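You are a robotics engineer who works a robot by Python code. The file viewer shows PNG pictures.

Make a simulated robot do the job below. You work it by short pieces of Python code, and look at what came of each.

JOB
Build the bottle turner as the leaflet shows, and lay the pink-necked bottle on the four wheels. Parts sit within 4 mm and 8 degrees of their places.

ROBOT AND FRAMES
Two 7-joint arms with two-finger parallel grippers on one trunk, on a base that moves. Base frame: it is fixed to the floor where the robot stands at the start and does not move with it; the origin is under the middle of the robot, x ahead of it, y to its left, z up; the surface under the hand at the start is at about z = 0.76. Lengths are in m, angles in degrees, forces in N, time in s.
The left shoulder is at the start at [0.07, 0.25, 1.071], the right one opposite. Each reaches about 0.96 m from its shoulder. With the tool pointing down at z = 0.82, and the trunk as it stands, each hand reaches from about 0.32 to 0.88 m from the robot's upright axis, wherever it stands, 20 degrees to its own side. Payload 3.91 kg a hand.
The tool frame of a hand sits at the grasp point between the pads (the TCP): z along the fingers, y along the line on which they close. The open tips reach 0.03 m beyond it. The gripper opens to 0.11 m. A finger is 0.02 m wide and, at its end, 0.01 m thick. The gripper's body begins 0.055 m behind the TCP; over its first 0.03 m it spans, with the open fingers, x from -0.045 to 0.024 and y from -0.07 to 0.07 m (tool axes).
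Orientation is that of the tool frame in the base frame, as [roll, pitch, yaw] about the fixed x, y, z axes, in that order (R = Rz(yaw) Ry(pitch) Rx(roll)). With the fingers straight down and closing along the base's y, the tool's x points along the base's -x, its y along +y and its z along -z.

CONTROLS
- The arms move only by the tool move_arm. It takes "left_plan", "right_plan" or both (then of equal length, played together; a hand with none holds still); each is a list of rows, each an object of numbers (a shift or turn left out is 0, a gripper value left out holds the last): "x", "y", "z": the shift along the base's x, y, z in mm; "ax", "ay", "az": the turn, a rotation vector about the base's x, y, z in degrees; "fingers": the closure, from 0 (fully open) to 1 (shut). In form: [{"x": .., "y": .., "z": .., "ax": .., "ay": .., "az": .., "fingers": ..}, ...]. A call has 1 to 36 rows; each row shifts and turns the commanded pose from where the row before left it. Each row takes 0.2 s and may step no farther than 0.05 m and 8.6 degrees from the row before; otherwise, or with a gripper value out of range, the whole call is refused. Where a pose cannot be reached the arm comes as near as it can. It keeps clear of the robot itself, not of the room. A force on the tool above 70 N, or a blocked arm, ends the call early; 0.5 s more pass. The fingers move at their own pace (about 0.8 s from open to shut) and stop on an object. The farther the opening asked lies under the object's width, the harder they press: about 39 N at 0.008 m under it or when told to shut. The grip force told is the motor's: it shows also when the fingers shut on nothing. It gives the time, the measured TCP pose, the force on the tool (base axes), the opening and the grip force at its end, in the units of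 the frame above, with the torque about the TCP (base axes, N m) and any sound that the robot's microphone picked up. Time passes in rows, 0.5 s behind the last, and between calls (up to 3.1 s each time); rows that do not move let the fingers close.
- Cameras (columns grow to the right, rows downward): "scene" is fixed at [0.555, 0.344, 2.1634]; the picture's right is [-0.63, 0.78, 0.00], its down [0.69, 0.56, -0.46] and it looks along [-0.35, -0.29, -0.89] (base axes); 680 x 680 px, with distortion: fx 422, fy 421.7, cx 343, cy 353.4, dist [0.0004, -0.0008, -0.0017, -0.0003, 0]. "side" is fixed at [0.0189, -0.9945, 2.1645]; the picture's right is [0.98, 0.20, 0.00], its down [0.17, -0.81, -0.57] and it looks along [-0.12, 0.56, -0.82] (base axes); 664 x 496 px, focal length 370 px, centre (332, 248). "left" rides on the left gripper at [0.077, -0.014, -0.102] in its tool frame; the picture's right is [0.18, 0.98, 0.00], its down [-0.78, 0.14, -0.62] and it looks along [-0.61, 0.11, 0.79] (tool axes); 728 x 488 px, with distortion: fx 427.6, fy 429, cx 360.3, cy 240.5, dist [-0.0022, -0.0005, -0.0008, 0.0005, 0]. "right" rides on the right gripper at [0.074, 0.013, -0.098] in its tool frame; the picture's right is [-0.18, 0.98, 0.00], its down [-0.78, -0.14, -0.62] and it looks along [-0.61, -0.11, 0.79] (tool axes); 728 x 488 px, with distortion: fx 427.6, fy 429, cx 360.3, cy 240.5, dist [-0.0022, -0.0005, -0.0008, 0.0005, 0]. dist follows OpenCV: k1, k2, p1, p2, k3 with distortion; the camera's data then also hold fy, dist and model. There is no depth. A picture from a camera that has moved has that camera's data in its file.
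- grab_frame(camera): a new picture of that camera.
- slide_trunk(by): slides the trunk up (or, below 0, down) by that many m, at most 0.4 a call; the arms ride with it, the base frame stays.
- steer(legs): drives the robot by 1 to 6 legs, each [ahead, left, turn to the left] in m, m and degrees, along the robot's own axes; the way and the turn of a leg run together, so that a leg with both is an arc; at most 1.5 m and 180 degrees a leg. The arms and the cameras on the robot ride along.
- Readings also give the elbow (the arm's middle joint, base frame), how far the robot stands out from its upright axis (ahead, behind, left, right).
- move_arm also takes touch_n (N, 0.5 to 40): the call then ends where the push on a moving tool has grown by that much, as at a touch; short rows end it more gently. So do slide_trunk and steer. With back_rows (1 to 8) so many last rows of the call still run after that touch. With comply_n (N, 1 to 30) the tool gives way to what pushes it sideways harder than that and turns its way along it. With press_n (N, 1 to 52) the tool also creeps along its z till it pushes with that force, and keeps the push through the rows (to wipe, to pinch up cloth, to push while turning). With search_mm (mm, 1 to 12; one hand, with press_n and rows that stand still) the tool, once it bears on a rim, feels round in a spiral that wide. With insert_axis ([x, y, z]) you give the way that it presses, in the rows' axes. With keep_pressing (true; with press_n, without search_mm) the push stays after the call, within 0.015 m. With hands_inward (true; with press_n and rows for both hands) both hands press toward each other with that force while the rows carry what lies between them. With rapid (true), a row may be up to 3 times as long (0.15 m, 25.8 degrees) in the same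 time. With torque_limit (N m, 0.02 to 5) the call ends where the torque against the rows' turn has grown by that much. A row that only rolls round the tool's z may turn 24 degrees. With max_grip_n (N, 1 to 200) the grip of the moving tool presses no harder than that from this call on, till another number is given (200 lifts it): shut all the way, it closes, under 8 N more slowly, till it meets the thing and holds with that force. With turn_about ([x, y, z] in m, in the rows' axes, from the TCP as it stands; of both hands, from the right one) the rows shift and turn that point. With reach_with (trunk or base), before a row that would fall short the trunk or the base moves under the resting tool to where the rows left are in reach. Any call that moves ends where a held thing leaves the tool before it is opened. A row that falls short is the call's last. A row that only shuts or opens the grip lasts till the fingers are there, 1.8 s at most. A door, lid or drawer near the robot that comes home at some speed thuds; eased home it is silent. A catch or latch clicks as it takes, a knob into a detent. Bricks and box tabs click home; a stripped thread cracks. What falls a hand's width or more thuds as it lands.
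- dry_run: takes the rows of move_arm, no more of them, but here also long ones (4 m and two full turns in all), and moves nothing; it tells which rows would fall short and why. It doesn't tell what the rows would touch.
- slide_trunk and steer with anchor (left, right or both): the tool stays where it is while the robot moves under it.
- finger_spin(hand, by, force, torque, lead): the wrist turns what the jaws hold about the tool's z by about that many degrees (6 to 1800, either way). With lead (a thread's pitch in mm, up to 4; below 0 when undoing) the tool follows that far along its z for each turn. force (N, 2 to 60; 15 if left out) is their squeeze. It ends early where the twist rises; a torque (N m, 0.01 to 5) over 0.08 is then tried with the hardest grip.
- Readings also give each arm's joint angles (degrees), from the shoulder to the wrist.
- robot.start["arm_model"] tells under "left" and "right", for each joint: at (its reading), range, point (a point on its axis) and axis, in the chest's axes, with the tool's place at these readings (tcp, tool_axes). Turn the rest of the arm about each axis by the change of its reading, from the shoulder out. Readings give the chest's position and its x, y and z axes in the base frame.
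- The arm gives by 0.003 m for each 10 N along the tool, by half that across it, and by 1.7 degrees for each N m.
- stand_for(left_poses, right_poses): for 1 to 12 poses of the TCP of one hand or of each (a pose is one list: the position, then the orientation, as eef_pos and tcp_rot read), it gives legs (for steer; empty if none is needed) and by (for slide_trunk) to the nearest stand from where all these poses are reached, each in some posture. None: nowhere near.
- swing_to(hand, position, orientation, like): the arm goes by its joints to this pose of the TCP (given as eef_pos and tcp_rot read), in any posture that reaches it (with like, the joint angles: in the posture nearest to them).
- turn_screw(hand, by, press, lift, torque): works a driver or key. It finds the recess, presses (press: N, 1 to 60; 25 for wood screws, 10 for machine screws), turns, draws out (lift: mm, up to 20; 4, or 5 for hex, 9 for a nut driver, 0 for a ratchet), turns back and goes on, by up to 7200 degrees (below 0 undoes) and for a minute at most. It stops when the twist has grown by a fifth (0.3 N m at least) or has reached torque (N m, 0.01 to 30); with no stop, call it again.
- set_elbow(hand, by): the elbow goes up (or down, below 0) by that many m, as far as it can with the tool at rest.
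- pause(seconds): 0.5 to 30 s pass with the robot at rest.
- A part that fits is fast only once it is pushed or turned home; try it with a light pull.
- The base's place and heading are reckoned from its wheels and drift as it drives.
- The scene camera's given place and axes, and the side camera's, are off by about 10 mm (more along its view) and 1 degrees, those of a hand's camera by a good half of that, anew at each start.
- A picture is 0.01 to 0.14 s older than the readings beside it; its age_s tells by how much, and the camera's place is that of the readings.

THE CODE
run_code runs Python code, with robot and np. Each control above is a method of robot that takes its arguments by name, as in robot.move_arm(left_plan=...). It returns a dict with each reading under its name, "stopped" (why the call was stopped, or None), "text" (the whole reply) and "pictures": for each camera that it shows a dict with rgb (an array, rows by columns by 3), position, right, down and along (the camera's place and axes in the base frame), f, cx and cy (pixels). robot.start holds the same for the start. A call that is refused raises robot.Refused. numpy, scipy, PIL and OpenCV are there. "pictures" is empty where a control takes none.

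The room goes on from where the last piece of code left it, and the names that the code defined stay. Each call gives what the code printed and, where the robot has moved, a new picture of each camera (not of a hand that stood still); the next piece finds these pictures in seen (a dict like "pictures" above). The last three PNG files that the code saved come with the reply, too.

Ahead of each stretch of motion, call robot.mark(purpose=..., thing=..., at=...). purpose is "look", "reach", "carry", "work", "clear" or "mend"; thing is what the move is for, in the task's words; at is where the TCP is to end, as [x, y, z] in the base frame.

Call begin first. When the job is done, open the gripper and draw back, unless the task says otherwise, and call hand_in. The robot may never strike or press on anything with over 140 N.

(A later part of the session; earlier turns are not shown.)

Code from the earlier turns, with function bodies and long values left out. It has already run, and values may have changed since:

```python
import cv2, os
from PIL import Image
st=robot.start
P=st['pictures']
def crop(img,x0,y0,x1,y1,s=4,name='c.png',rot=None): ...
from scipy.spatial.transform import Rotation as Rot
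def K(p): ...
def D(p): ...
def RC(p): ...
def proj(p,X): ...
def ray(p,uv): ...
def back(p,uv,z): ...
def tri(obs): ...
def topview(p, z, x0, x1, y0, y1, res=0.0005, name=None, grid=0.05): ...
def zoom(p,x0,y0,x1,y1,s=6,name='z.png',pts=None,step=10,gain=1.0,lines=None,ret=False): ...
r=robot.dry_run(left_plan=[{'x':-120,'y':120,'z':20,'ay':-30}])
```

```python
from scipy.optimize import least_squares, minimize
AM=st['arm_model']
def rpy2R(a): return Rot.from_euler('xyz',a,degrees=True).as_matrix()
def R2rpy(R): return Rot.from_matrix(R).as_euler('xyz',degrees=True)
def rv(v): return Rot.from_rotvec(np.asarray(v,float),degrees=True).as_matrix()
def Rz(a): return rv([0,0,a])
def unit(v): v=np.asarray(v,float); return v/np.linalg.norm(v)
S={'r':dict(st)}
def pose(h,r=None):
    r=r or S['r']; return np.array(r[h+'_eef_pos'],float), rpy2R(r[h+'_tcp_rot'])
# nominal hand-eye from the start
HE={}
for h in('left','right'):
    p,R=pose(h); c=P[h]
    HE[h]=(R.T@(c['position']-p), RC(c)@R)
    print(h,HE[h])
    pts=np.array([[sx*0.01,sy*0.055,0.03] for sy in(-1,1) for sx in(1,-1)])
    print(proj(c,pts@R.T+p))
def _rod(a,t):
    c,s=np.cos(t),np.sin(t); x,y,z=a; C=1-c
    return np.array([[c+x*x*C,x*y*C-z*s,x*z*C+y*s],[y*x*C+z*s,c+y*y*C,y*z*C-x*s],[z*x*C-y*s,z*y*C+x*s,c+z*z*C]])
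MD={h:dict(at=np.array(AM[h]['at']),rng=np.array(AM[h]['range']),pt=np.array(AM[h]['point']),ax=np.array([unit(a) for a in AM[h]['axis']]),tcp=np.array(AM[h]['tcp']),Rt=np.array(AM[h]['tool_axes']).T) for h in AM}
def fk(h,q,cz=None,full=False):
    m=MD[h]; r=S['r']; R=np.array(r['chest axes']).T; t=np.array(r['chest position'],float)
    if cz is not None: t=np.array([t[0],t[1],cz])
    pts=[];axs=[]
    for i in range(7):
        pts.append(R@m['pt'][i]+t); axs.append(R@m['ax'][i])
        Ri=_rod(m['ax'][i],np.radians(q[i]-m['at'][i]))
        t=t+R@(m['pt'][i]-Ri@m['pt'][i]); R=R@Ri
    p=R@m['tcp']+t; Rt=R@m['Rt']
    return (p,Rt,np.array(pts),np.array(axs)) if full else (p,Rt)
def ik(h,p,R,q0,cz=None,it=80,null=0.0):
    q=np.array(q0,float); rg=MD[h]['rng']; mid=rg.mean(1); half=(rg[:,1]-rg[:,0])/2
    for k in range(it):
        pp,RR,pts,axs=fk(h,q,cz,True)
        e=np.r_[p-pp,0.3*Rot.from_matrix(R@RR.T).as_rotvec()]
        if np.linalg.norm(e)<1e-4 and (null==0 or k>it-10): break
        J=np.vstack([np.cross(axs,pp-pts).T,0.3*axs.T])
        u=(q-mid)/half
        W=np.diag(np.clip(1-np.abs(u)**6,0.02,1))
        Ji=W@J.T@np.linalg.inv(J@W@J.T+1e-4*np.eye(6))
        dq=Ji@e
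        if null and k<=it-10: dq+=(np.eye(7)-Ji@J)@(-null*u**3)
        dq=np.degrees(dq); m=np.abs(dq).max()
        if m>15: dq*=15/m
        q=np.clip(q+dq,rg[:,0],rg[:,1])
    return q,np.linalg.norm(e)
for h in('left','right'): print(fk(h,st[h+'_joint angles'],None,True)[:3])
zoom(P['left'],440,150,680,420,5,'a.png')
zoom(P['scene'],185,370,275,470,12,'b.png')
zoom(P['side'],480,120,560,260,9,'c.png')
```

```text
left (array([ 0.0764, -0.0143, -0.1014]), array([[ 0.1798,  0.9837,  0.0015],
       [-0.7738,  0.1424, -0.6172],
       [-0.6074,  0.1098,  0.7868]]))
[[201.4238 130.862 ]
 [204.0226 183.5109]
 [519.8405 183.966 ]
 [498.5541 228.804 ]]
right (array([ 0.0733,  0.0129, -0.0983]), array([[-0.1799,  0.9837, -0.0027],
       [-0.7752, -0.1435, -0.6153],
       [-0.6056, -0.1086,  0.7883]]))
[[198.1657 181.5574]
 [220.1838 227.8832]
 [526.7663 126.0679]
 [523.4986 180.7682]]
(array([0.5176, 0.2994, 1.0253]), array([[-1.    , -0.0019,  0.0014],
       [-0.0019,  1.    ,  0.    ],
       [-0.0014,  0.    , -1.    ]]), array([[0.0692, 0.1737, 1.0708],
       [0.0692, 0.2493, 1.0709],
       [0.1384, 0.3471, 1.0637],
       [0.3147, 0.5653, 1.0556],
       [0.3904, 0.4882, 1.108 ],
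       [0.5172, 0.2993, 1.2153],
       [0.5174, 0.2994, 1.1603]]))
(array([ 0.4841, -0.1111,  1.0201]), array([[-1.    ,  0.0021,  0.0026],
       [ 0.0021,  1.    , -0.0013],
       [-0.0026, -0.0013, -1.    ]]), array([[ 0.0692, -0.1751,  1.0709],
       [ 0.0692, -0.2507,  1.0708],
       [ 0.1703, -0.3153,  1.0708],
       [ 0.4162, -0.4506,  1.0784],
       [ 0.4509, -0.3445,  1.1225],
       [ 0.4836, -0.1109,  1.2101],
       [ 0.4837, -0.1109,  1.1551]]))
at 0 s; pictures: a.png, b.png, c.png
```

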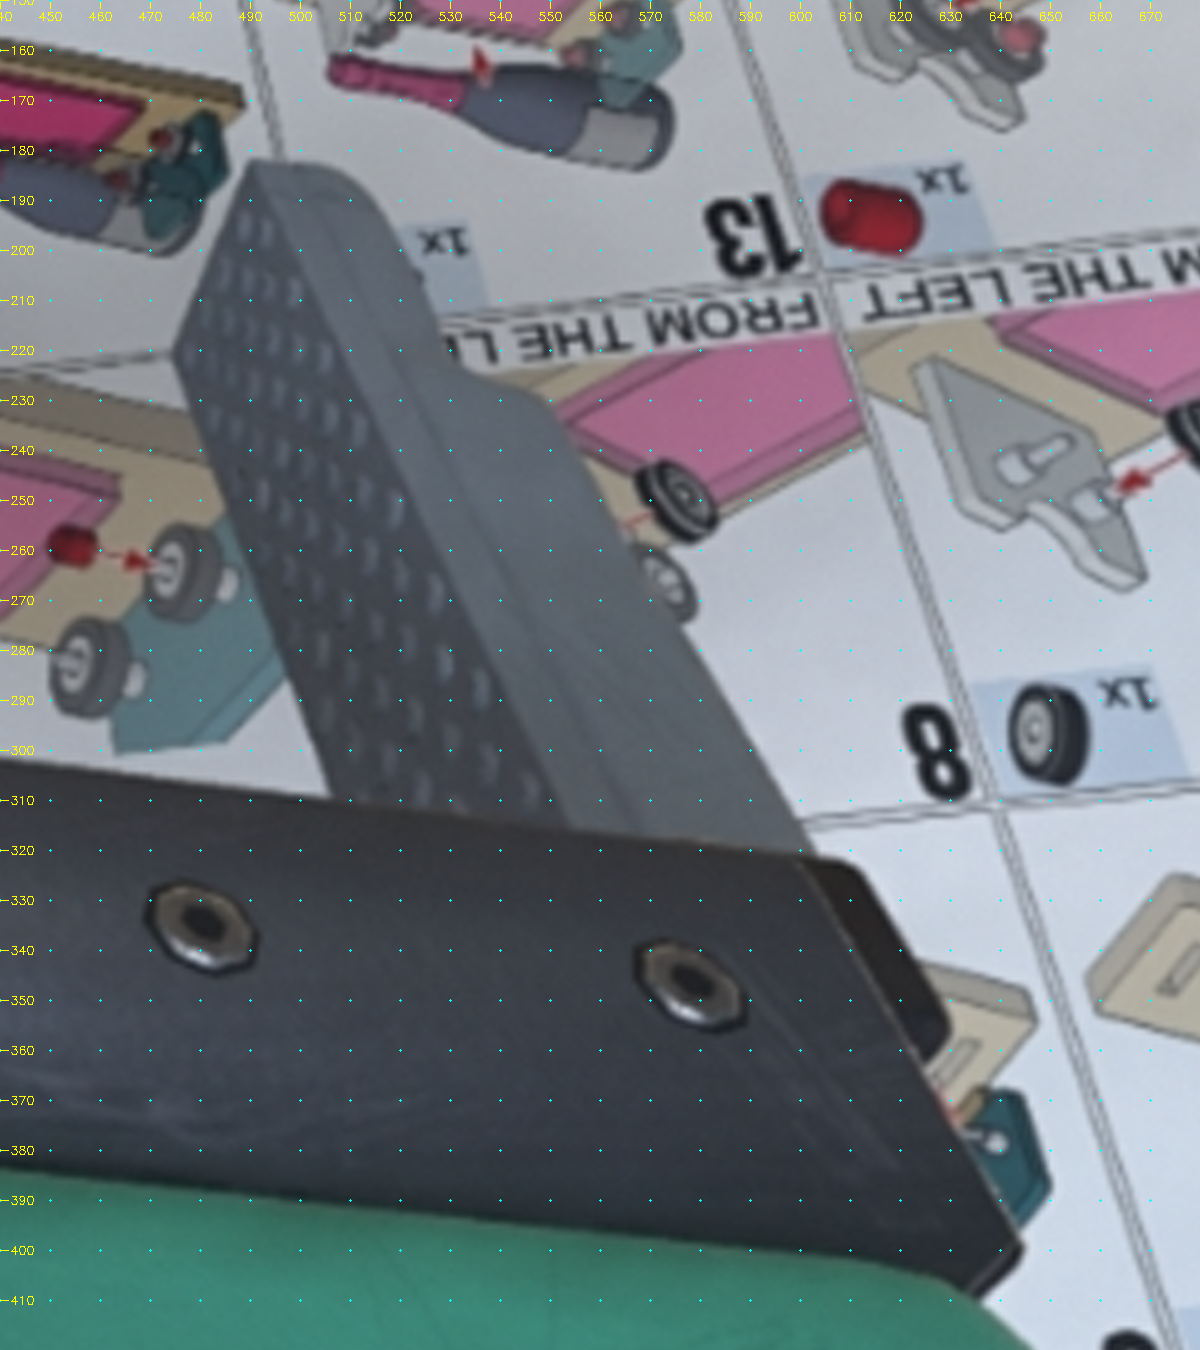

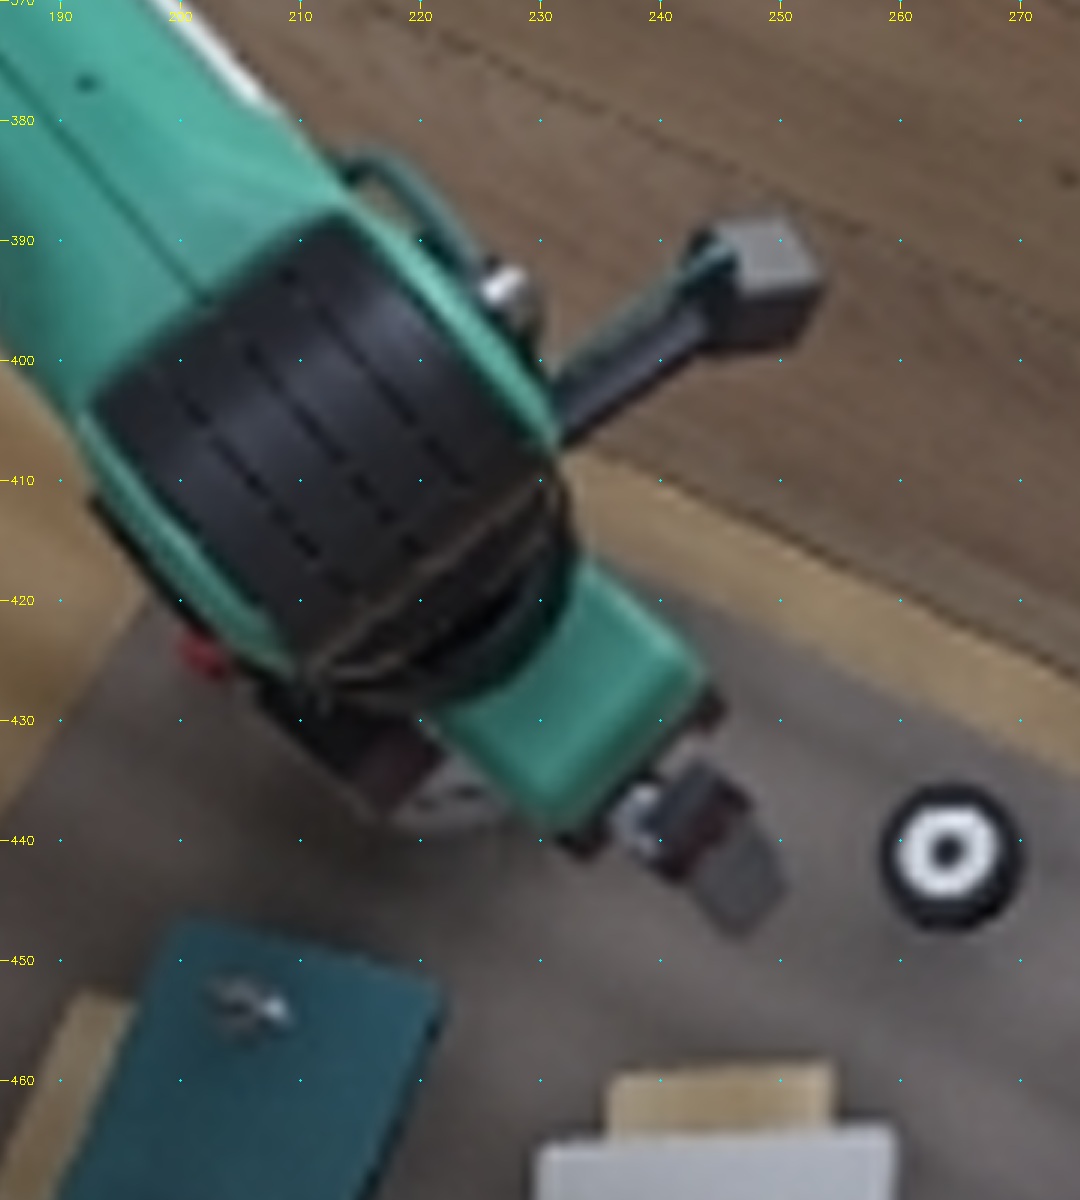

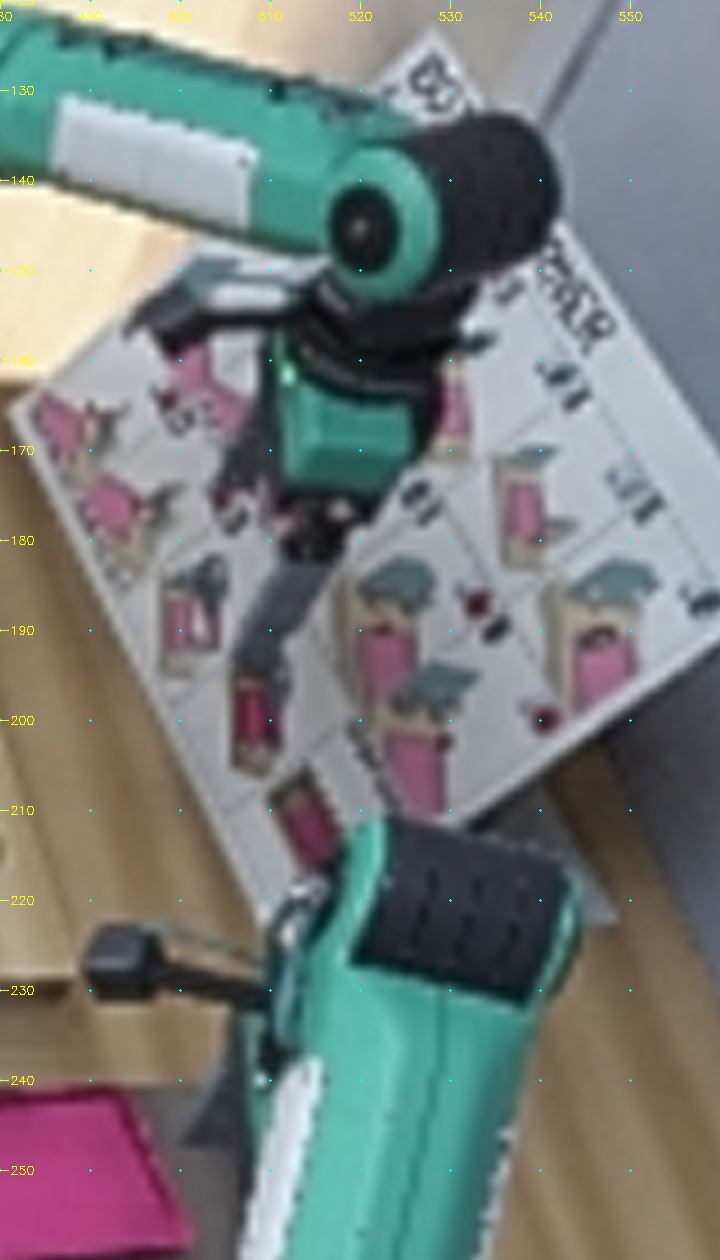

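```python
Zv=np.array([0,0,1.])
def Rah(a,h,phi=45):
    a=unit(a); h=np.asarray(h,float); h=unit(h-a*(a@h)); c,s=np.cos(np.radians(phi)),np.sin(np.radians(phi))
    z=a*c+h*s; x=-a*s+h*c
    return np.c_[x,np.cross(z,x),z]
def hd(deg): return np.array([np.cos(np.radians(deg)),np.sin(np.radians(deg)),0])
CORN=np.array([-0.01,0,0.03])
def gp(c,a,h,phi=45):
    R=Rah(a,h,phi); return np.asarray(c,float)-R@CORN,R
u=hd(101); v=hd(11); C=np.array([0.425,0.36,0.782])
def keyposes():
    L={'tray':(np.array([0.47,0.06,0.8]),Rz(20)@rpy2R([180,0,180])),
       'trayP':(C+[0,0,0.035],Rz(-79)@rpy2R([180,0,180])),
       'teal':gp([0.625,-0.188,0.775],-Zv,hd(-67)),
       'tealP':gp(C+0.13*u+0.03*Zv,u,-Zv),
       'white':gp([0.58,-0.035,0.765],-Zv,hd(-138)),
       'whiteP':gp(C-0.14*u+0.06*Zv,-u,-Zv),
       'cap1':gp([0.695,-0.063,0.765],-Zv,hd(-30)),
       'cap2':gp([0.735,-0.187,0.765],-Zv,hd(-33)),
       'wn':gp(C-0.1*u-0.022*v+0.06*Zv,-u,-Zv)}
    Rr={'cap3':gp([0.715,-0.243,0.765],-Zv,hd(100)),
        'cap4':gp([0.53,-0.29,0.765],-Zv,hd(90)),
        'tn':gp(C+0.125*u-0.038*v+0.03*Zv,u,-Zv),
        'tf':gp(C+0.125*u+0.038*v+0.03*Zv,u,-Zv)}
    return L,Rr
L,Rr=keyposes()
fl=lambda d:[list(map(float,np.r_[p,R2rpy(R)])) for p,R in d.values()]
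print(robot.stand_for(left_poses=fl(L),right_poses=fl(Rr))['text'])
print(robot.stand_for(left_poses=fl(L))['text'])
print(robot.stand_for(right_poses=fl(Rr))['text'])
np.set_printoptions(linewidth=200)
for (bx,by,yaw,cz) in [(0,0,0,1.2),(-0.01,0.05,12,1.17),(0,0,18,1.15),(-0.02,0.1,8,1.15)]:
    print('---',bx,by,yaw,cz)
    for h,d in(('left',L),('right',Rr)):
        for k,(p,R) in d.items():
            pp=Rz(-yaw)@(p-[bx,by,0]); RR=Rz(-yaw)@R
            q,e=ik(h,pp,RR,st[h+'_joint angles'],cz,null=0.05)
            print(h,k,np.round(q),round(e,4),np.round(fk(h,q,cz,True)[2][3],2))
```

```text
legs: [[0.075, -0.15, 0.0], [0.0, 0.0, 30.0]]
by: 0.1
legs: [[0.0, 0.0, -15.0]]
by: 0.0
legs: [[0.0, 0.0, 30.0]]
by: 0.0
--- 0 0 0 1.2
left tray [ 57.  28. -84. 107.  60. -89.  98.] 0.0 [0.38 0.42 1.01]
left trayP [ 34.  69. -57. 120.  64. -81. -31.] 0.0 [0.17 0.62 1.07]
left teal [ 29. -11. -33.  74.  31. -66. 147.] 0.0 [0.27 0.16 0.87]
left tealP [  63.   65.  -98.  116.   48. -109.  159.] 0.0001 [0.24 0.6  1.11]
left white [ 56.   9. -66.  54.  97. -90.  80.] 0.0 [0.4  0.29 0.98]
left whiteP [  5.  57. -22. 118.  88. -62. -52.] 0.0 [0.11 0.58 0.98]
left cap1 [ 20. -20. -12.  80.  -2. -61. 163.] 0.0001 [0.22 0.11 0.85]
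left cap2 [ 34. -23. -18.  55.  -5. -51. 172.] 0.0367 [0.29 0.09 0.91]
left wn [ -6.  61. -12. 120.  92. -61. -57.] 0.0 [0.07 0.6  1.  ]
right cap3 [  60.   28.  -65.   40.  -68.   81. -101.] 0.0 [ 0.39 -0.42  1.03]
right cap4 [ 35.  59. -55.  91. -70.  61. -81.] 0.0 [ 0.2  -0.58  1.03]
right tn [  79.  -23. -121.   63.  -88.   18. -172.] 0.1003 [ 0.42 -0.08  1.12]
right tf [  76.  -23. -117.   52.  -82.   21. -172.] 0.1942 [ 0.42 -0.08  1.1 ]
--- -0.01 0.05 12 1.17
left tray [ 67.   7. -91.  94.  66. -88.  95.] 0.0 [0.44 0.28 1.01]
left trayP [ 60.  49. -79. 114.  67. -87. -27.] 0.0 [0.31 0.54 1.03]
left teal [ 49. -19. -64.  53.  52. -51. 157.] 0.0001 [0.36 0.1  0.93]
left tealP [  82.   41. -113.  110.   61. -109.  164.] 0.0 [0.38 0.5  1.12]
left white [ 66. -21. -75.  19. 102. -93.  67.] 0.0001 [0.41 0.09 1.03]
left whiteP [ 32.  41. -44. 113.  82. -70. -43.] 0.0 [0.24 0.5  0.91]
left cap1 [ 30. -23. -29.  63.  -0. -57. 172.] 0.0451 [0.27 0.08 0.86]
left cap2 [ 45. -23. -30.  35.   0. -46. 172.] 0.2268 [0.34 0.08 0.93]
left wn [ 27.  47. -40. 117.  85. -70. -46.] 0.0 [0.21 0.53 0.92]
right cap3 [  53.   51.  -60.   53.  -62.   81. -100.] 0.0 [ 0.29 -0.55  1.02]
right cap4 [ 22.  82. -52.  95. -48.  53. -95.] 0.0 [ 0.11 -0.64  1.11]
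right tn [  92.  -16. -126.   81. -100.   10. -158.] 0.0001 [ 0.45 -0.13  1.17]
right tf [  89.  -10. -123.   72.  -85.   14. -172.] 0.0799 [ 0.46 -0.16  1.15]
--- 0 0 18 1.15
left tray [ 70.   7. -92.  96.  70. -88.  92.] 0.0 [0.44 0.28 1.01]
left trayP [ 65.  47. -80. 111.  71. -87. -34.] 0.0 [0.33 0.53 1.03]
left teal [ 49. -19. -65.  59.  54. -55. 155.] 0.0001 [0.35 0.1  0.91]
left tealP [  86.   40. -115.  108.   59. -107.  156.] 0.0001 [0.39 0.49 1.12]
left white [ 67. -20. -78.  24. 104. -96.  67.] 0.0 [0.41 0.09 1.01]
left whiteP [ 37.  40. -46. 110.  88. -73. -48.] 0.0 [0.27 0.5  0.91]
left cap1 [ 31. -23. -35.  66.   6. -60. 172.] 0.0159 [0.27 0.08 0.85]
left cap2 [ 44. -23. -39.  41.   8. -50. 172.] 0.195 [0.33 0.08 0.9 ]
left wn [ 33.  46. -42. 113.  91. -74. -52.] 0.0 [0.24 0.53 0.92]
right cap3 [ 45.  61. -55.  68. -60.  74. -92.] 0.0 [ 0.22 -0.59  1.01]
right cap4 [ 22.  92. -59. 106. -39.  41. -98.] 0.0 [ 0.08 -0.65  1.15]
right tn [  90.  -13. -120.   79. -102.   16. -157.] 0.0 [ 0.46 -0.14  1.14]
right tf [  89.  -10. -120.   69.  -83.   17. -172.] 0.0629 [ 0.46 -0.17  1.13]
--- -0.02 0.1 8 1.15
left tray [ 70.   4. -91.  91.  69. -88.  99.] 0.0 [0.44 0.26 1.01]
left trayP [ 64.  48. -82. 117.  69. -88. -18.] 0.0 [0.32 0.53 1.03]
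left teal [ 55. -21. -68.  48.  56. -47. 162.] 0.0 [0.37 0.09 0.95]
left tealP [  83.   40. -112.  113.   66. -113.  170.] 0.0 [0.38 0.49 1.1 ]
left white [ 69. -23. -82.  14. 112. -92.  68.] 0.0041 [0.41 0.07 1.03]
left whiteP [ 33.  41. -45. 117.  78. -68. -34.] 0.0 [0.25 0.5  0.9 ]
left cap1 [ 33. -23. -25.  61.  -5. -58. 172.] 0.0934 [0.28 0.09 0.85]
left cap2 [ 49. -23. -23.  32.  -6. -47. 172.] 0.2705 [0.36 0.09 0.92]
left wn [ 28.  46. -41. 121.  81. -68. -37.] 0.0 [0.22 0.53 0.9 ]
right cap3 [  61.   45.  -65.   40.  -62.   88. -106.] 0.0 [ 0.33 -0.52  1.01]
right cap4 [ 28.  78. -51.  88. -51.  64. -95.] 0.0 [ 0.13 -0.64  1.07]
right tn [ 102.  -18. -132.   88. -109.    1. -142.] 0.0 [ 0.44 -0.11  1.21]
right tf [  93.   -7. -123.   78.  -85.   13. -172.] 0.0932 [ 0.46 -0.18  1.16]
at 0 s; pictures: scene, side
```

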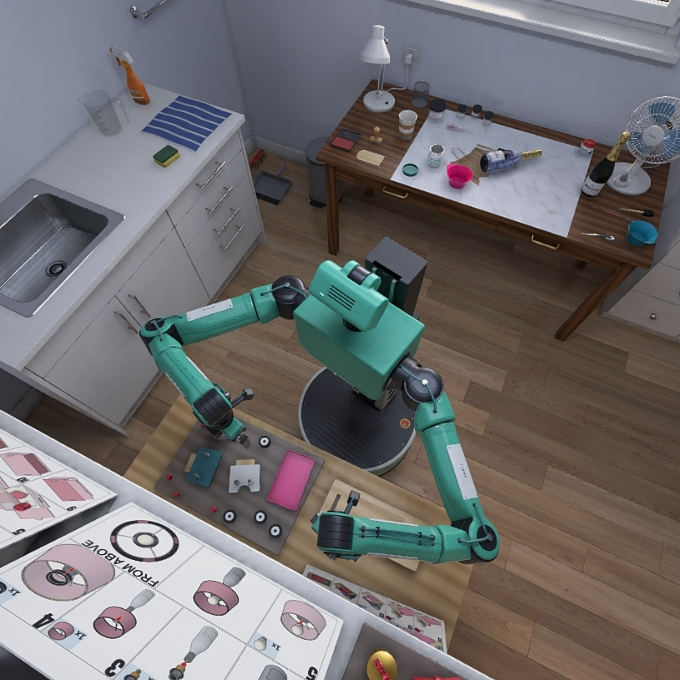

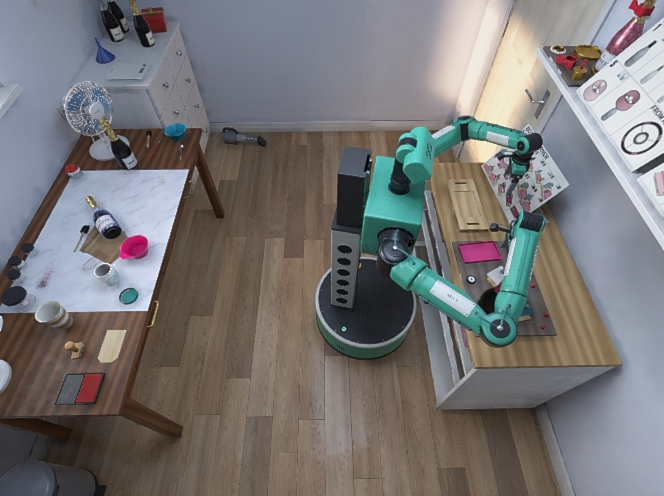

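```python
from scipy.spatial.transform import Slerp
from scipy.ndimage import gaussian_filter1d
FR=[]   # hand camera frames
def addframe(h,pic,r=None,tag=''):
    r=r or S['r']; p,R=pose(h,r); d=dict(pic); d.update(h=h,tp=p,tR=R,op=r[h+'_opening'],tag=tag,pos0=np.array(pic['position']),RC0=RC(pic)); FR.append(d); return len(FR)-1
addframe('left',P['left'],tag='start'); addframe('right',P['right'],tag='start')
def snap(h,tag='',n=3):
    ps=[robot.grab_frame(camera=h)['pictures'][h] for i in range(n)]
    pic=dict(ps[-1]); pic['rgb']=np.mean([q['rgb'] for q in ps],0).round().astype(np.uint8)
    if h in('left','right'):
        i=addframe(h,pic,tag=tag); print('frame',i,h,tag); return i
    return pic
def upd(r,show=('left','right')):
    for k,v_ in r.items():
        if k not in('pictures',): S['r'][k]=v_
    known=set(st.keys())
    print('t',r.get('clock'),'stopped',r['stopped'],'chest',r.get('chest position'),{k:v_ for k,v_ in r.items() if k not in known})
    for h in show:
        if h+'_eef_pos' in r: print(' ',h,r[h+'_eef_pos'],r[h+'_tcp_rot'],'F',r[h+'_ft_force'],'T',r[h+'_torque'],'op',r[h+'_opening'],'gf',r[h+'_grip_force'],'q',r[h+'_joint angles'],'el',r[h+'_elbow'])
    return r
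def mkpath(p0,R0,wps,n=None,vmax=0.045,wmax=8.0,smooth=0.06):
    # smooth path through waypoints; returns poses at the rows
    ps=[np.array(p0,float)]+[np.array(w[0],float) for w in wps]; Rs=[R0]+[w[1] for w in wps]
    dl=[max(np.linalg.norm(ps[i+1]-ps[i])/vmax,np.degrees(Rot.from_matrix(Rs[i+1]@Rs[i].T).magnitude())/wmax,1e-3)*(wps[i][2] if len(wps[i])>2 else 1) for i in range(len(wps))]
    s=np.r_[0,np.cumsum(dl)]; T=s[-1]
    if n is None: n=int(np.ceil(T+(1.5 if T>2 else 0.5 if T>0.5 else 0)))
    w=np.ones(n)
    if n>=5: w[0]=w[-1]=0.45; w[1]=w[-2]=0.85
    elif n>=3: w[0]=w[-1]=0.7
    t=np.r_[0,np.cumsum(w)]/w.sum()*T; t[-1]=T
    sl=Slerp(s,Rot.from_matrix(Rs)); ps=np.array(ps)
    return [(np.array([np.interp(x,s,ps[:,k]) for k in range(3)]),sl(min(x,T)).as_matrix()) for x in t]
def torows(path,fingers=None,f_at=0):
    rows=[]
    for i in range(1,len(path)):
        d=(path[i][0]-path[i-1][0])*1000; a=Rot.from_matrix(path[i][1]@path[i-1][1].T).as_rotvec(degrees=True)
        rows.append({k:round(float(x),3) for k,x in zip(('x','y','z','ax','ay','az'),np.r_[d,a])})
    if fingers is not None: rows[min(f_at,len(rows)-1)]['fingers']=float(fingers)
    return rows
def fo(w): return float(np.clip(1-w/0.11,0,1))
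def simpath(h,path,null=0.0,pr=True):
    q=np.array(S['r'][h+'_joint angles'],float); out=[]
    for i,(p,R) in enumerate(path):
        q,e=ik(h,p,R,q,it=30,null=null); out.append(q)
        if pr and (i%4==0 or i==len(path)-1 or e>1e-3): print(i,np.round(p,3),np.round(q),round(e,4),np.round(fk(h,q,None,True)[2][3],2))
    return out
def go(h,wps,fingers=None,f_at=0,n=None,vmax=0.045,wmax=8.0,dry=False,**kw):
    path=mkpath(*pose(h),wps,n,vmax,wmax); rows=torows(path,fingers,f_at)
    if dry:
        print(len(rows),'rows:',robot.dry_run(**{h+'_plan':rows})['text']); simpath(h,path); return
    return upd(robot.move_arm(**{h+'_plan':rows},**kw),(h,))
def mark(purpose,thing,at): robot.mark(purpose=purpose,thing=thing,at=[round(float(x),4) for x in at])
mark('look','leaflet',pose('left')[0]+[0,0,0.18])
r=upd(robot.slide_trunk(by=0.18))
i=snap('left','up'); j=snap('right','up')
crop(FR[i]['rgb'],280,0,728,400,3,'a.png',cv2.ROTATE_180)
```

```text
t 2.7 stopped None chest [0.0052, 0.0015, 1.2473] {}
  left [0.5214, 0.3008, 1.1997] [-180.0, -0.3, -180.0] F [0.2, 0.5, 0.4] T [-0.03, -0.07, 0.0] op 0.1099 gf 0.0 q [84.5, 54.8, -60.1, 110.4, 96.2, -114.9, 56.1] el [0.316, 0.569, 1.2391]
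  right [0.4882, -0.1085, 1.1954] [-179.7, -0.2, 180.0] F [-0.7, -0.2, 0.0] T [-0.01, -0.03, 0.02] op 0.1102 gf 0.0 q [90.1, 32.6, -68.0, 113.0, -81.0, 110.3, -98.0] el [0.4161, -0.4483, 1.2536]
frame 2 left up
frame 3 right up
at 3 s; pictures: scene, right, left, side, a.png
```

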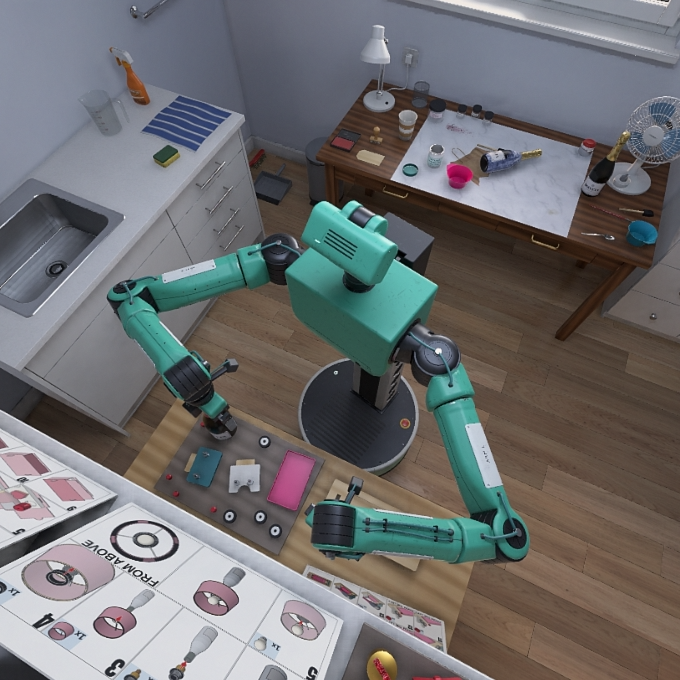

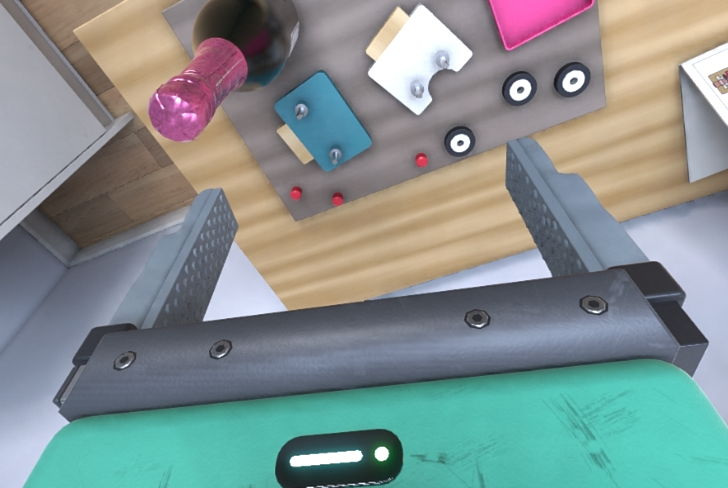

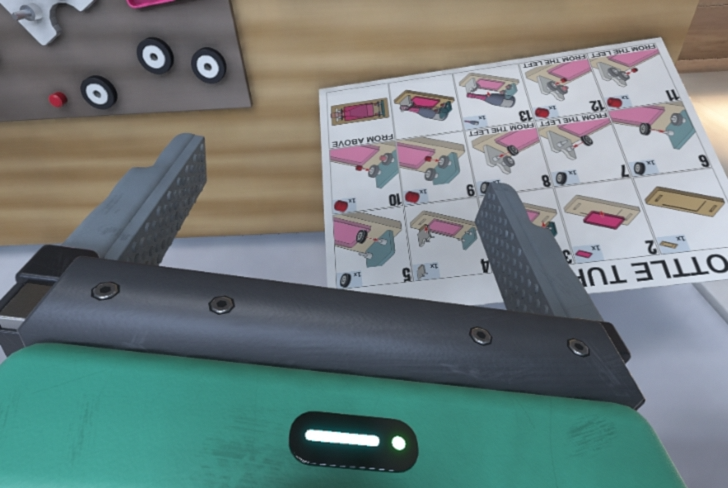

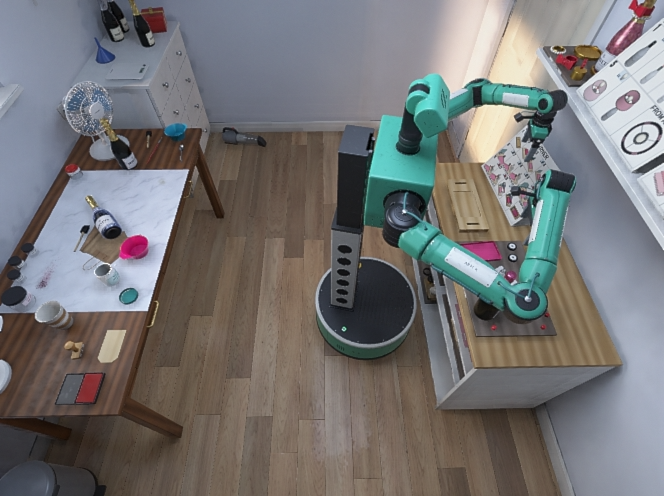

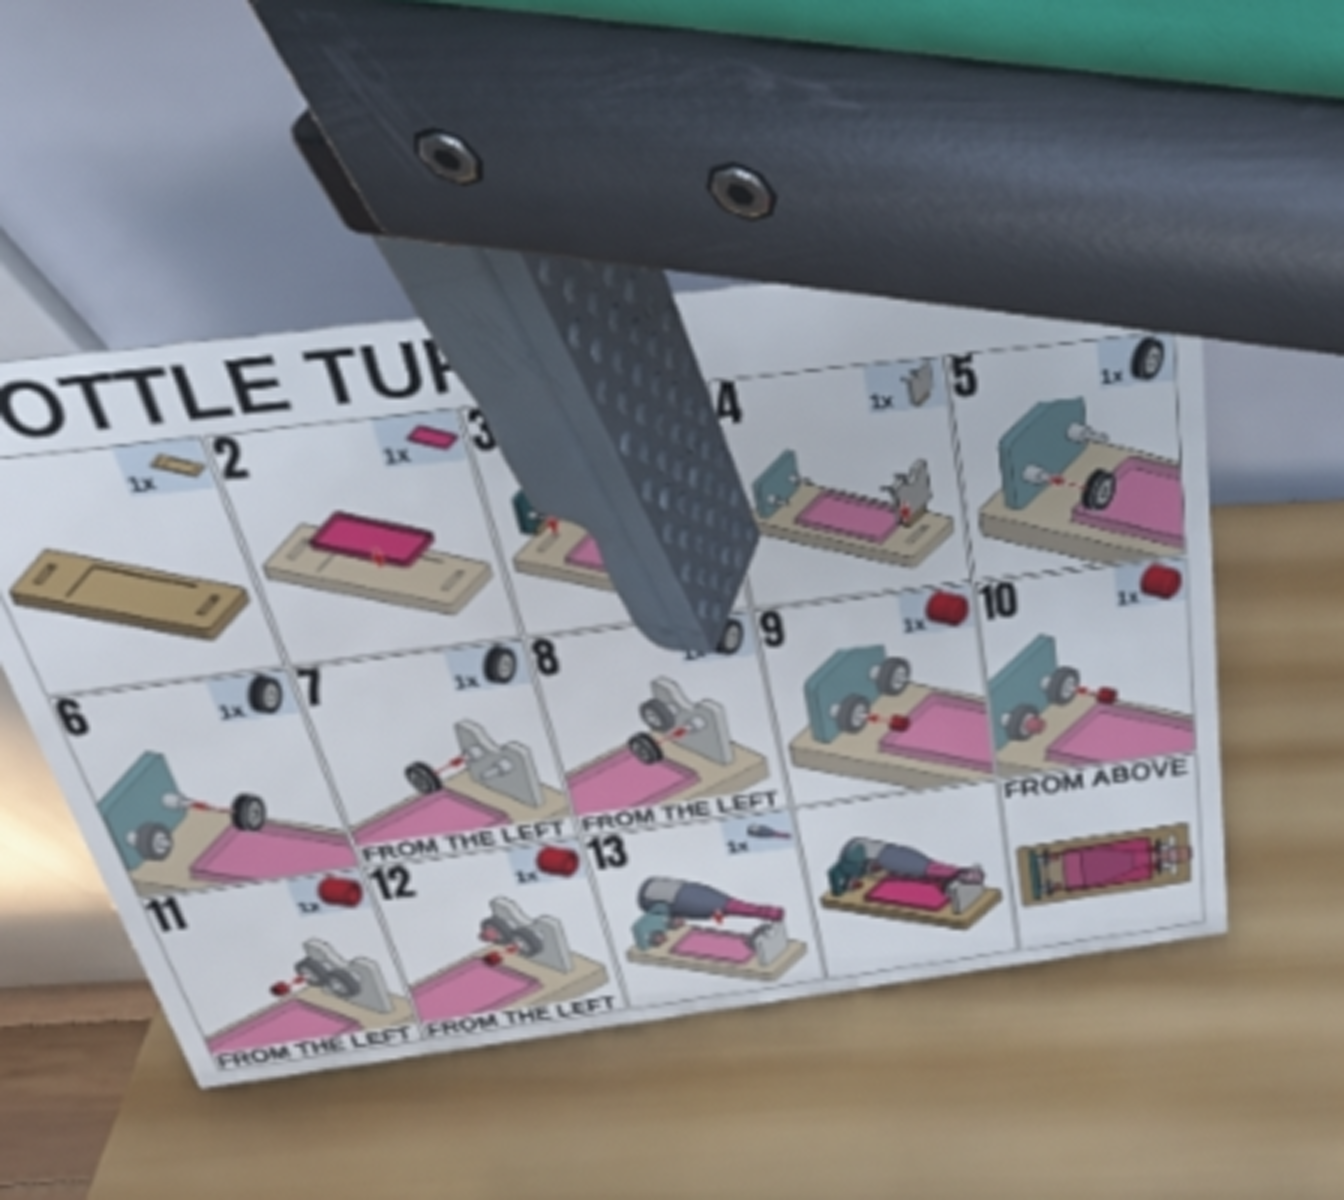

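```python
zoom(FR[0],300,125,500,250,6,'a.png')
src=np.float32([[409,227],[316,236],[313.5,154.5],[398,143.5]])  # TL,TR,BR,BL of the panel
H=cv2.getPerspectiveTransform(src,np.float32([[0,0],[1000,0],[1000,1000],[0,1000]]))
Image.fromarray(cv2.warpPerspective(FR[0]['rgb'],H,(1000,1000),flags=cv2.INTER_LANCZOS4)).save('b.png')
sd=snap('side'); sc=snap('scene')
zoom(sd,435,165,560,345,7,'c.png')
```

```text
at 3 s; pictures: a.png, b.png, c.png
```

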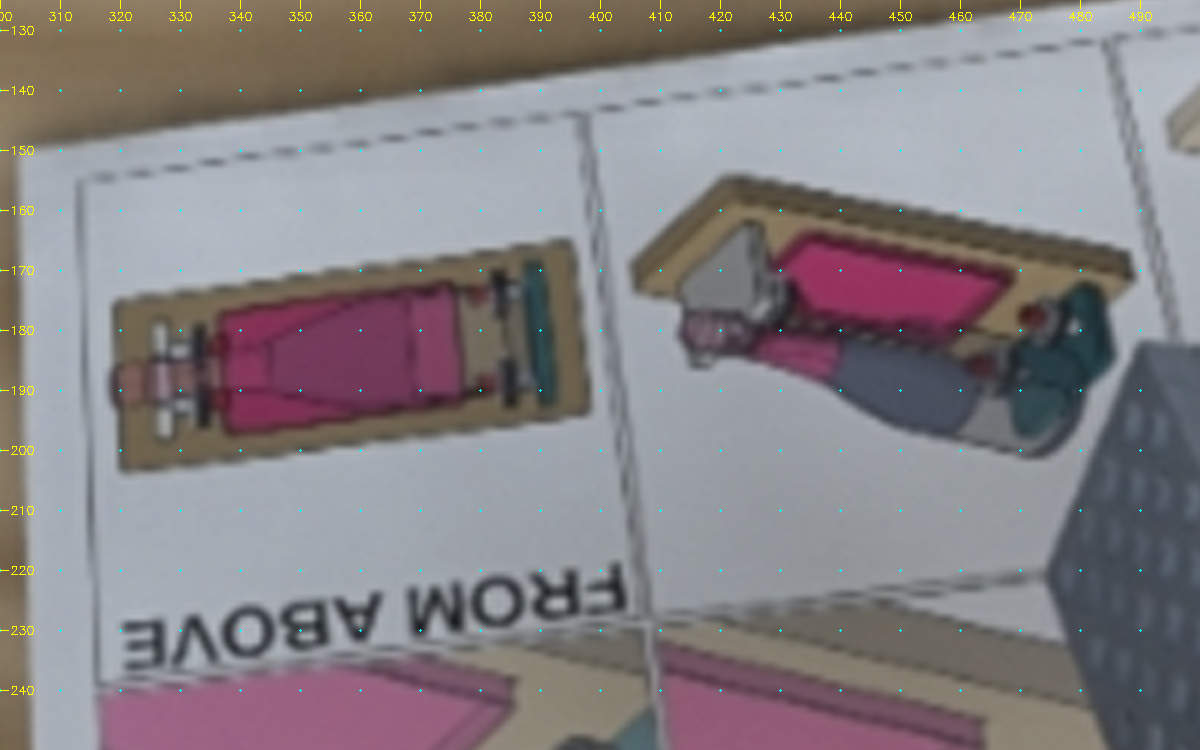

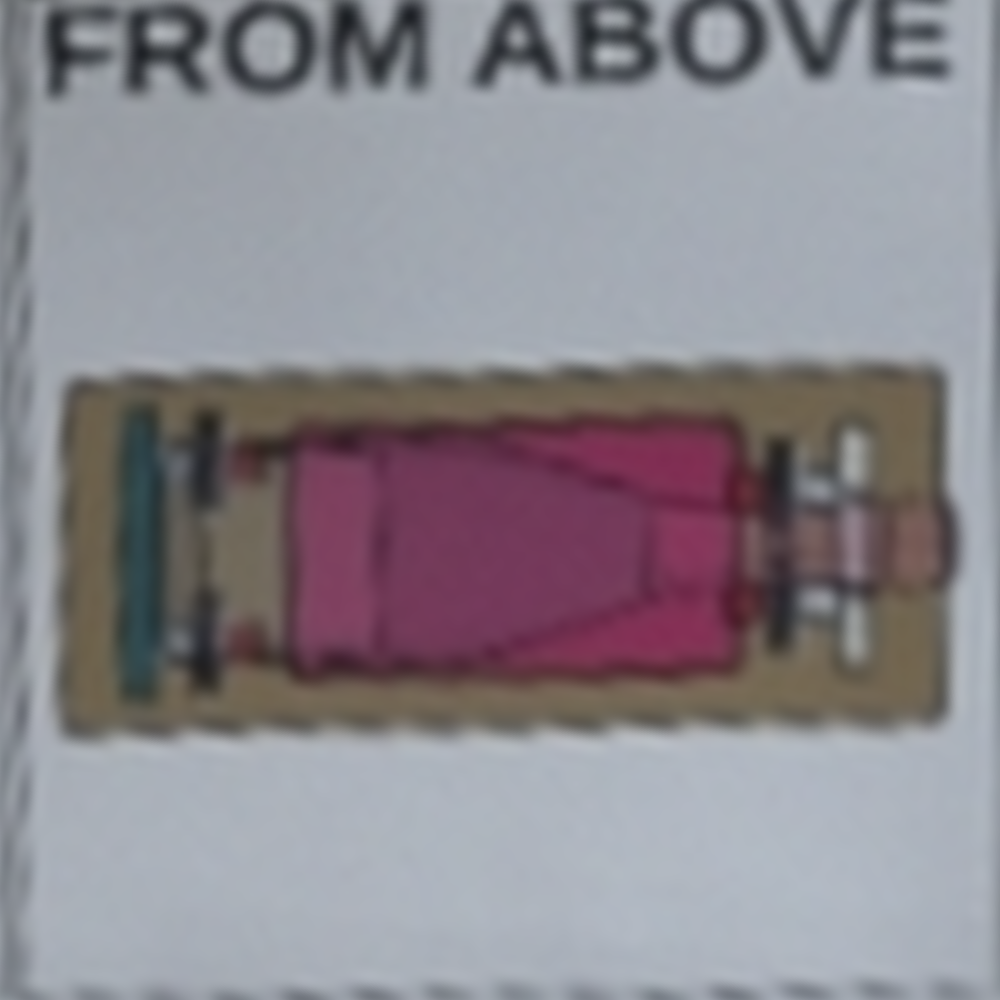

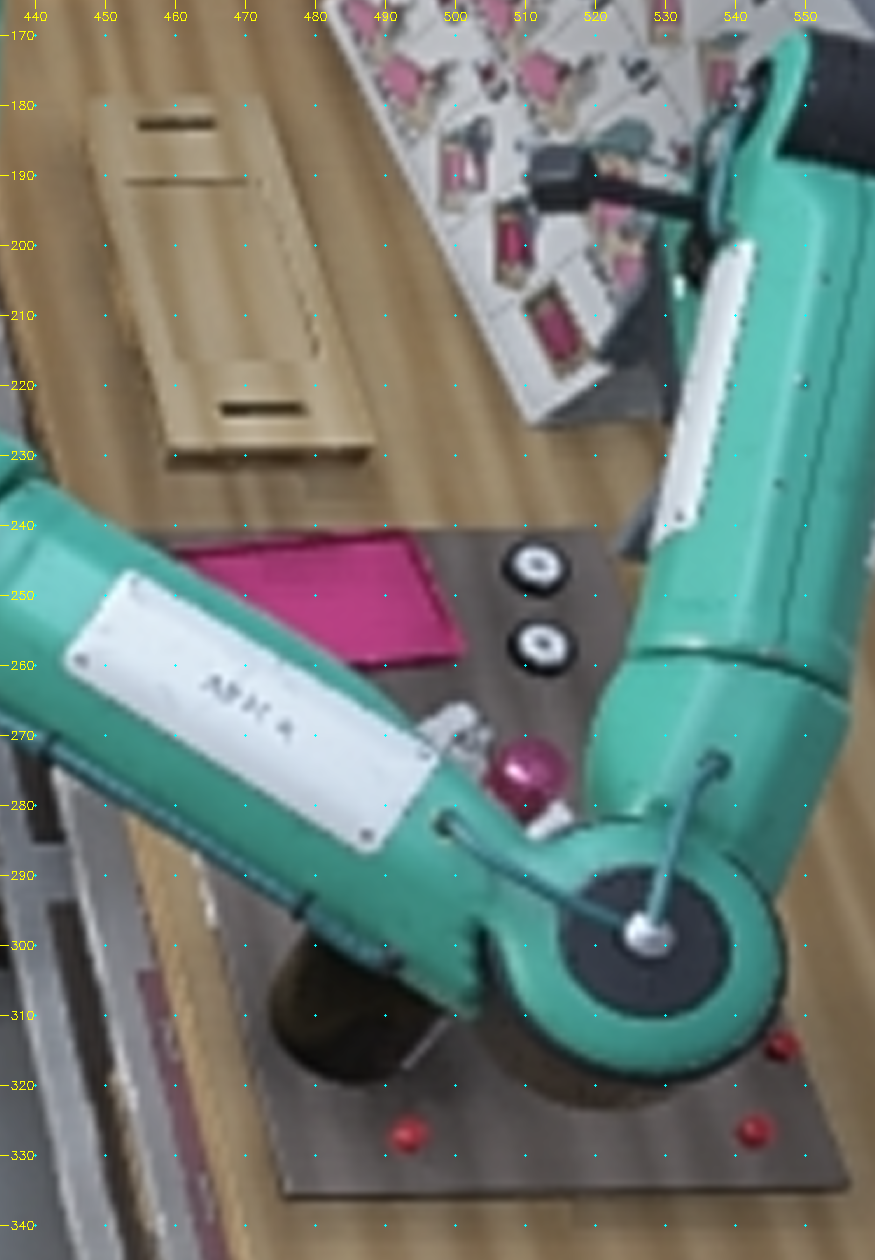

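```python
RD=rpy2R([180,0,180])
def vcam(h,p,R):
    d=dict(P[h]); t,Rc=HE[h]; d['position']=p+R@t; M=Rc@R.T; d['right'],d['down'],d['along']=M; return d
C=np.array([0.415,0.35,0.782])
bc=np.array([C+a*0.175*u+b*0.07*v for a,b in((1,1),(1,-1),(-1,-1),(-1,1))])
tc=np.array([[0.53,0.137,0.775],[0.565,0.045,0.775],[0.405,-0.01,0.775],[0.37,0.08,0.775],[0.617,0.125,0.775],[0.617,0.062,0.775]])
for p,R in [([0.39,0.26,1.05],Rz(12)@rv([0,12,0])@RD),([0.38,0.27,1.03],Rz(12)@rv([0,14,0])@RD)]:
    c=vcam('left',np.array(p),R); print(np.round(proj(c,bc)).tolist(),np.round(proj(c,tc)).tolist())
    go('left',[(p,R)],dry=True)
pr_=np.array([0.45,-0.38,1.17]); Rr_=Rz(35)@RD
go('right',[(pr_,Rr_)],dry=True)
c=vcam('right',pr_,Rr_); print(np.round(proj(c,[[0.53,-0.29,0.77],[0.495,-0.225,0.77],[0.495,-0.225,1.07],[0.715,-0.243,0.77],[0.62,-0.18,0.77]])))
```

```text
[[574.0, 259.0], [637.0, 124.0], [245.0, 42.0], [233.0, 202.0]] [[175.0, 192.0], [69.0, 191.0], [15.0, -19.0], [143.0, -17.0], [146.0, 263.0], [81.0, 243.0]]
7 rows: every row is in reach
0 [0.521 0.301 1.2  ] [  84.   55.  -60.  110.   96. -115.   56.] 0.0 [0.32 0.57 1.23]
4 [0.444 0.277 1.111] [  66.   57.  -52.  123.   96. -114.   72.] 0.0 [0.29 0.58 1.16]
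7 [0.39 0.26 1.05] [  52.   57.  -48.  131.   93. -112.   81.] 0.0 [0.26 0.58 1.12]
[[568.0, 283.0], [630.0, 145.0], [223.0, 63.0], [213.0, 227.0]] [[152.0, 216.0], [41.0, 215.0], [-16.0, 1.0], [117.0, 3.0], [123.0, 289.0], [55.0, 269.0]]
7 rows: every row is in reach
0 [0.521 0.301 1.2  ] [  84.   55.  -60.  110.   96. -115.   56.] 0.0 [0.32 0.57 1.23]
4 [0.438 0.283 1.1  ] [  63.   58.  -51.  124.   96. -114.   71.] 0.0 [0.28 0.58 1.16]
7 [0.38 0.27 1.03] [  48.   59.  -47.  131.   92. -110.   79.] 0.0 [0.24 0.59 1.11]
8 rows: every row is in reach
0 [ 0.488 -0.108  1.195] [ 90.  32. -68. 112. -81. 110. -98.] 0.0 [ 0.42 -0.45  1.26]
4 [ 0.469 -0.244  1.183] [  86.   53.  -64.  121.  -80.  111. -129.] 0.0 [ 0.33 -0.56  1.24]
8 [ 0.45 -0.38  1.17] [  79.   73.  -58.  121.  -82.  110. -167.] 0.0 [ 0.2  -0.63  1.23]
[[401. 104.]
 [463. 100.]
 [556. 272.]
 [369. 231.]
 [441. 196.]]
at 3 s; pictures: scene, side
```

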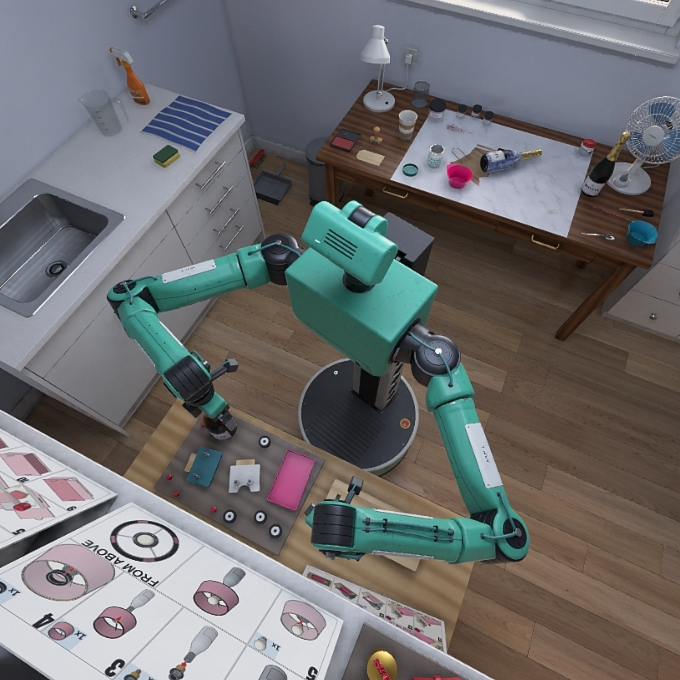

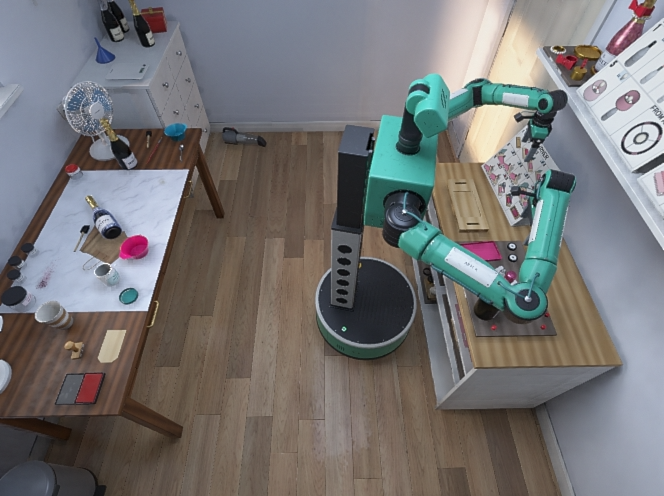

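```python
def go2(wl,wr,fl=None,fr=None,n=None,**kw):
    n=n or max(len(mkpath(*pose('left'),wl)),len(mkpath(*pose('right'),wr)))-1
    return upd(robot.move_arm(left_plan=torows(mkpath(*pose('left'),wl,n),fl),right_plan=torows(mkpath(*pose('right'),wr,n),fr),**kw))
p=np.array([0.41,0.27,1.04]); R=Rz(14)@rv([0,13,0])@RD
c=vcam('left',p,R); print(np.round(proj(c,bc)).tolist(), np.round(proj(c,[C+0.145*u+0.03*v,C+0.145*u-0.03*v])))
mark('reach','tray',p)
go2([(p,R)],[([0.45,-0.38,1.17],Rz(22)@RD)])
i=snap('left','board'); j=snap('right','park')
zoom(FR[i],180,0,420,230,5.5,'a.png')
zoom(FR[i],420,30,660,260,5.5,'b.png')
```

```text
[[574.0, 256.0], [644.0, 116.0], [239.0, 12.0], [222.0, 184.0]] [[564. 214.]
 [592. 153.]]
t 5.6 stopped None chest [0.0038, 0.0002, 1.253] {"left joints allow a turn about the tool's z of": [250.0, -90.0], "right joints allow a turn about the tool's z of": [320.0, -10.0]}
  left [0.4086, 0.2675, 1.0453] [-180.0, -12.7, -166.4] F [0.3, 0.8, -0.4] T [0.03, -0.04, -0.01] op 0.1099 gf 0.1 q [77.3, 63.5, -79.0, 127.4, 97.6, -95.8, 77.9] el [0.2611, 0.6008, 1.2144]
  right [0.4486, -0.3808, 1.1732] [179.6, 0.4, -157.8] F [0.5, -1.4, 0.2] T [0.03, 0.02, -0.03] op 0.1102 gf 0.0 q [91.0, 75.1, -72.4, 121.3, -79.7, 105.2, -154.5] el [0.1884, -0.6303, 1.2609]
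frame 4 left board
frame 5 right park
at 6 s; pictures: scene, right, left, side, a.png, b.png
```

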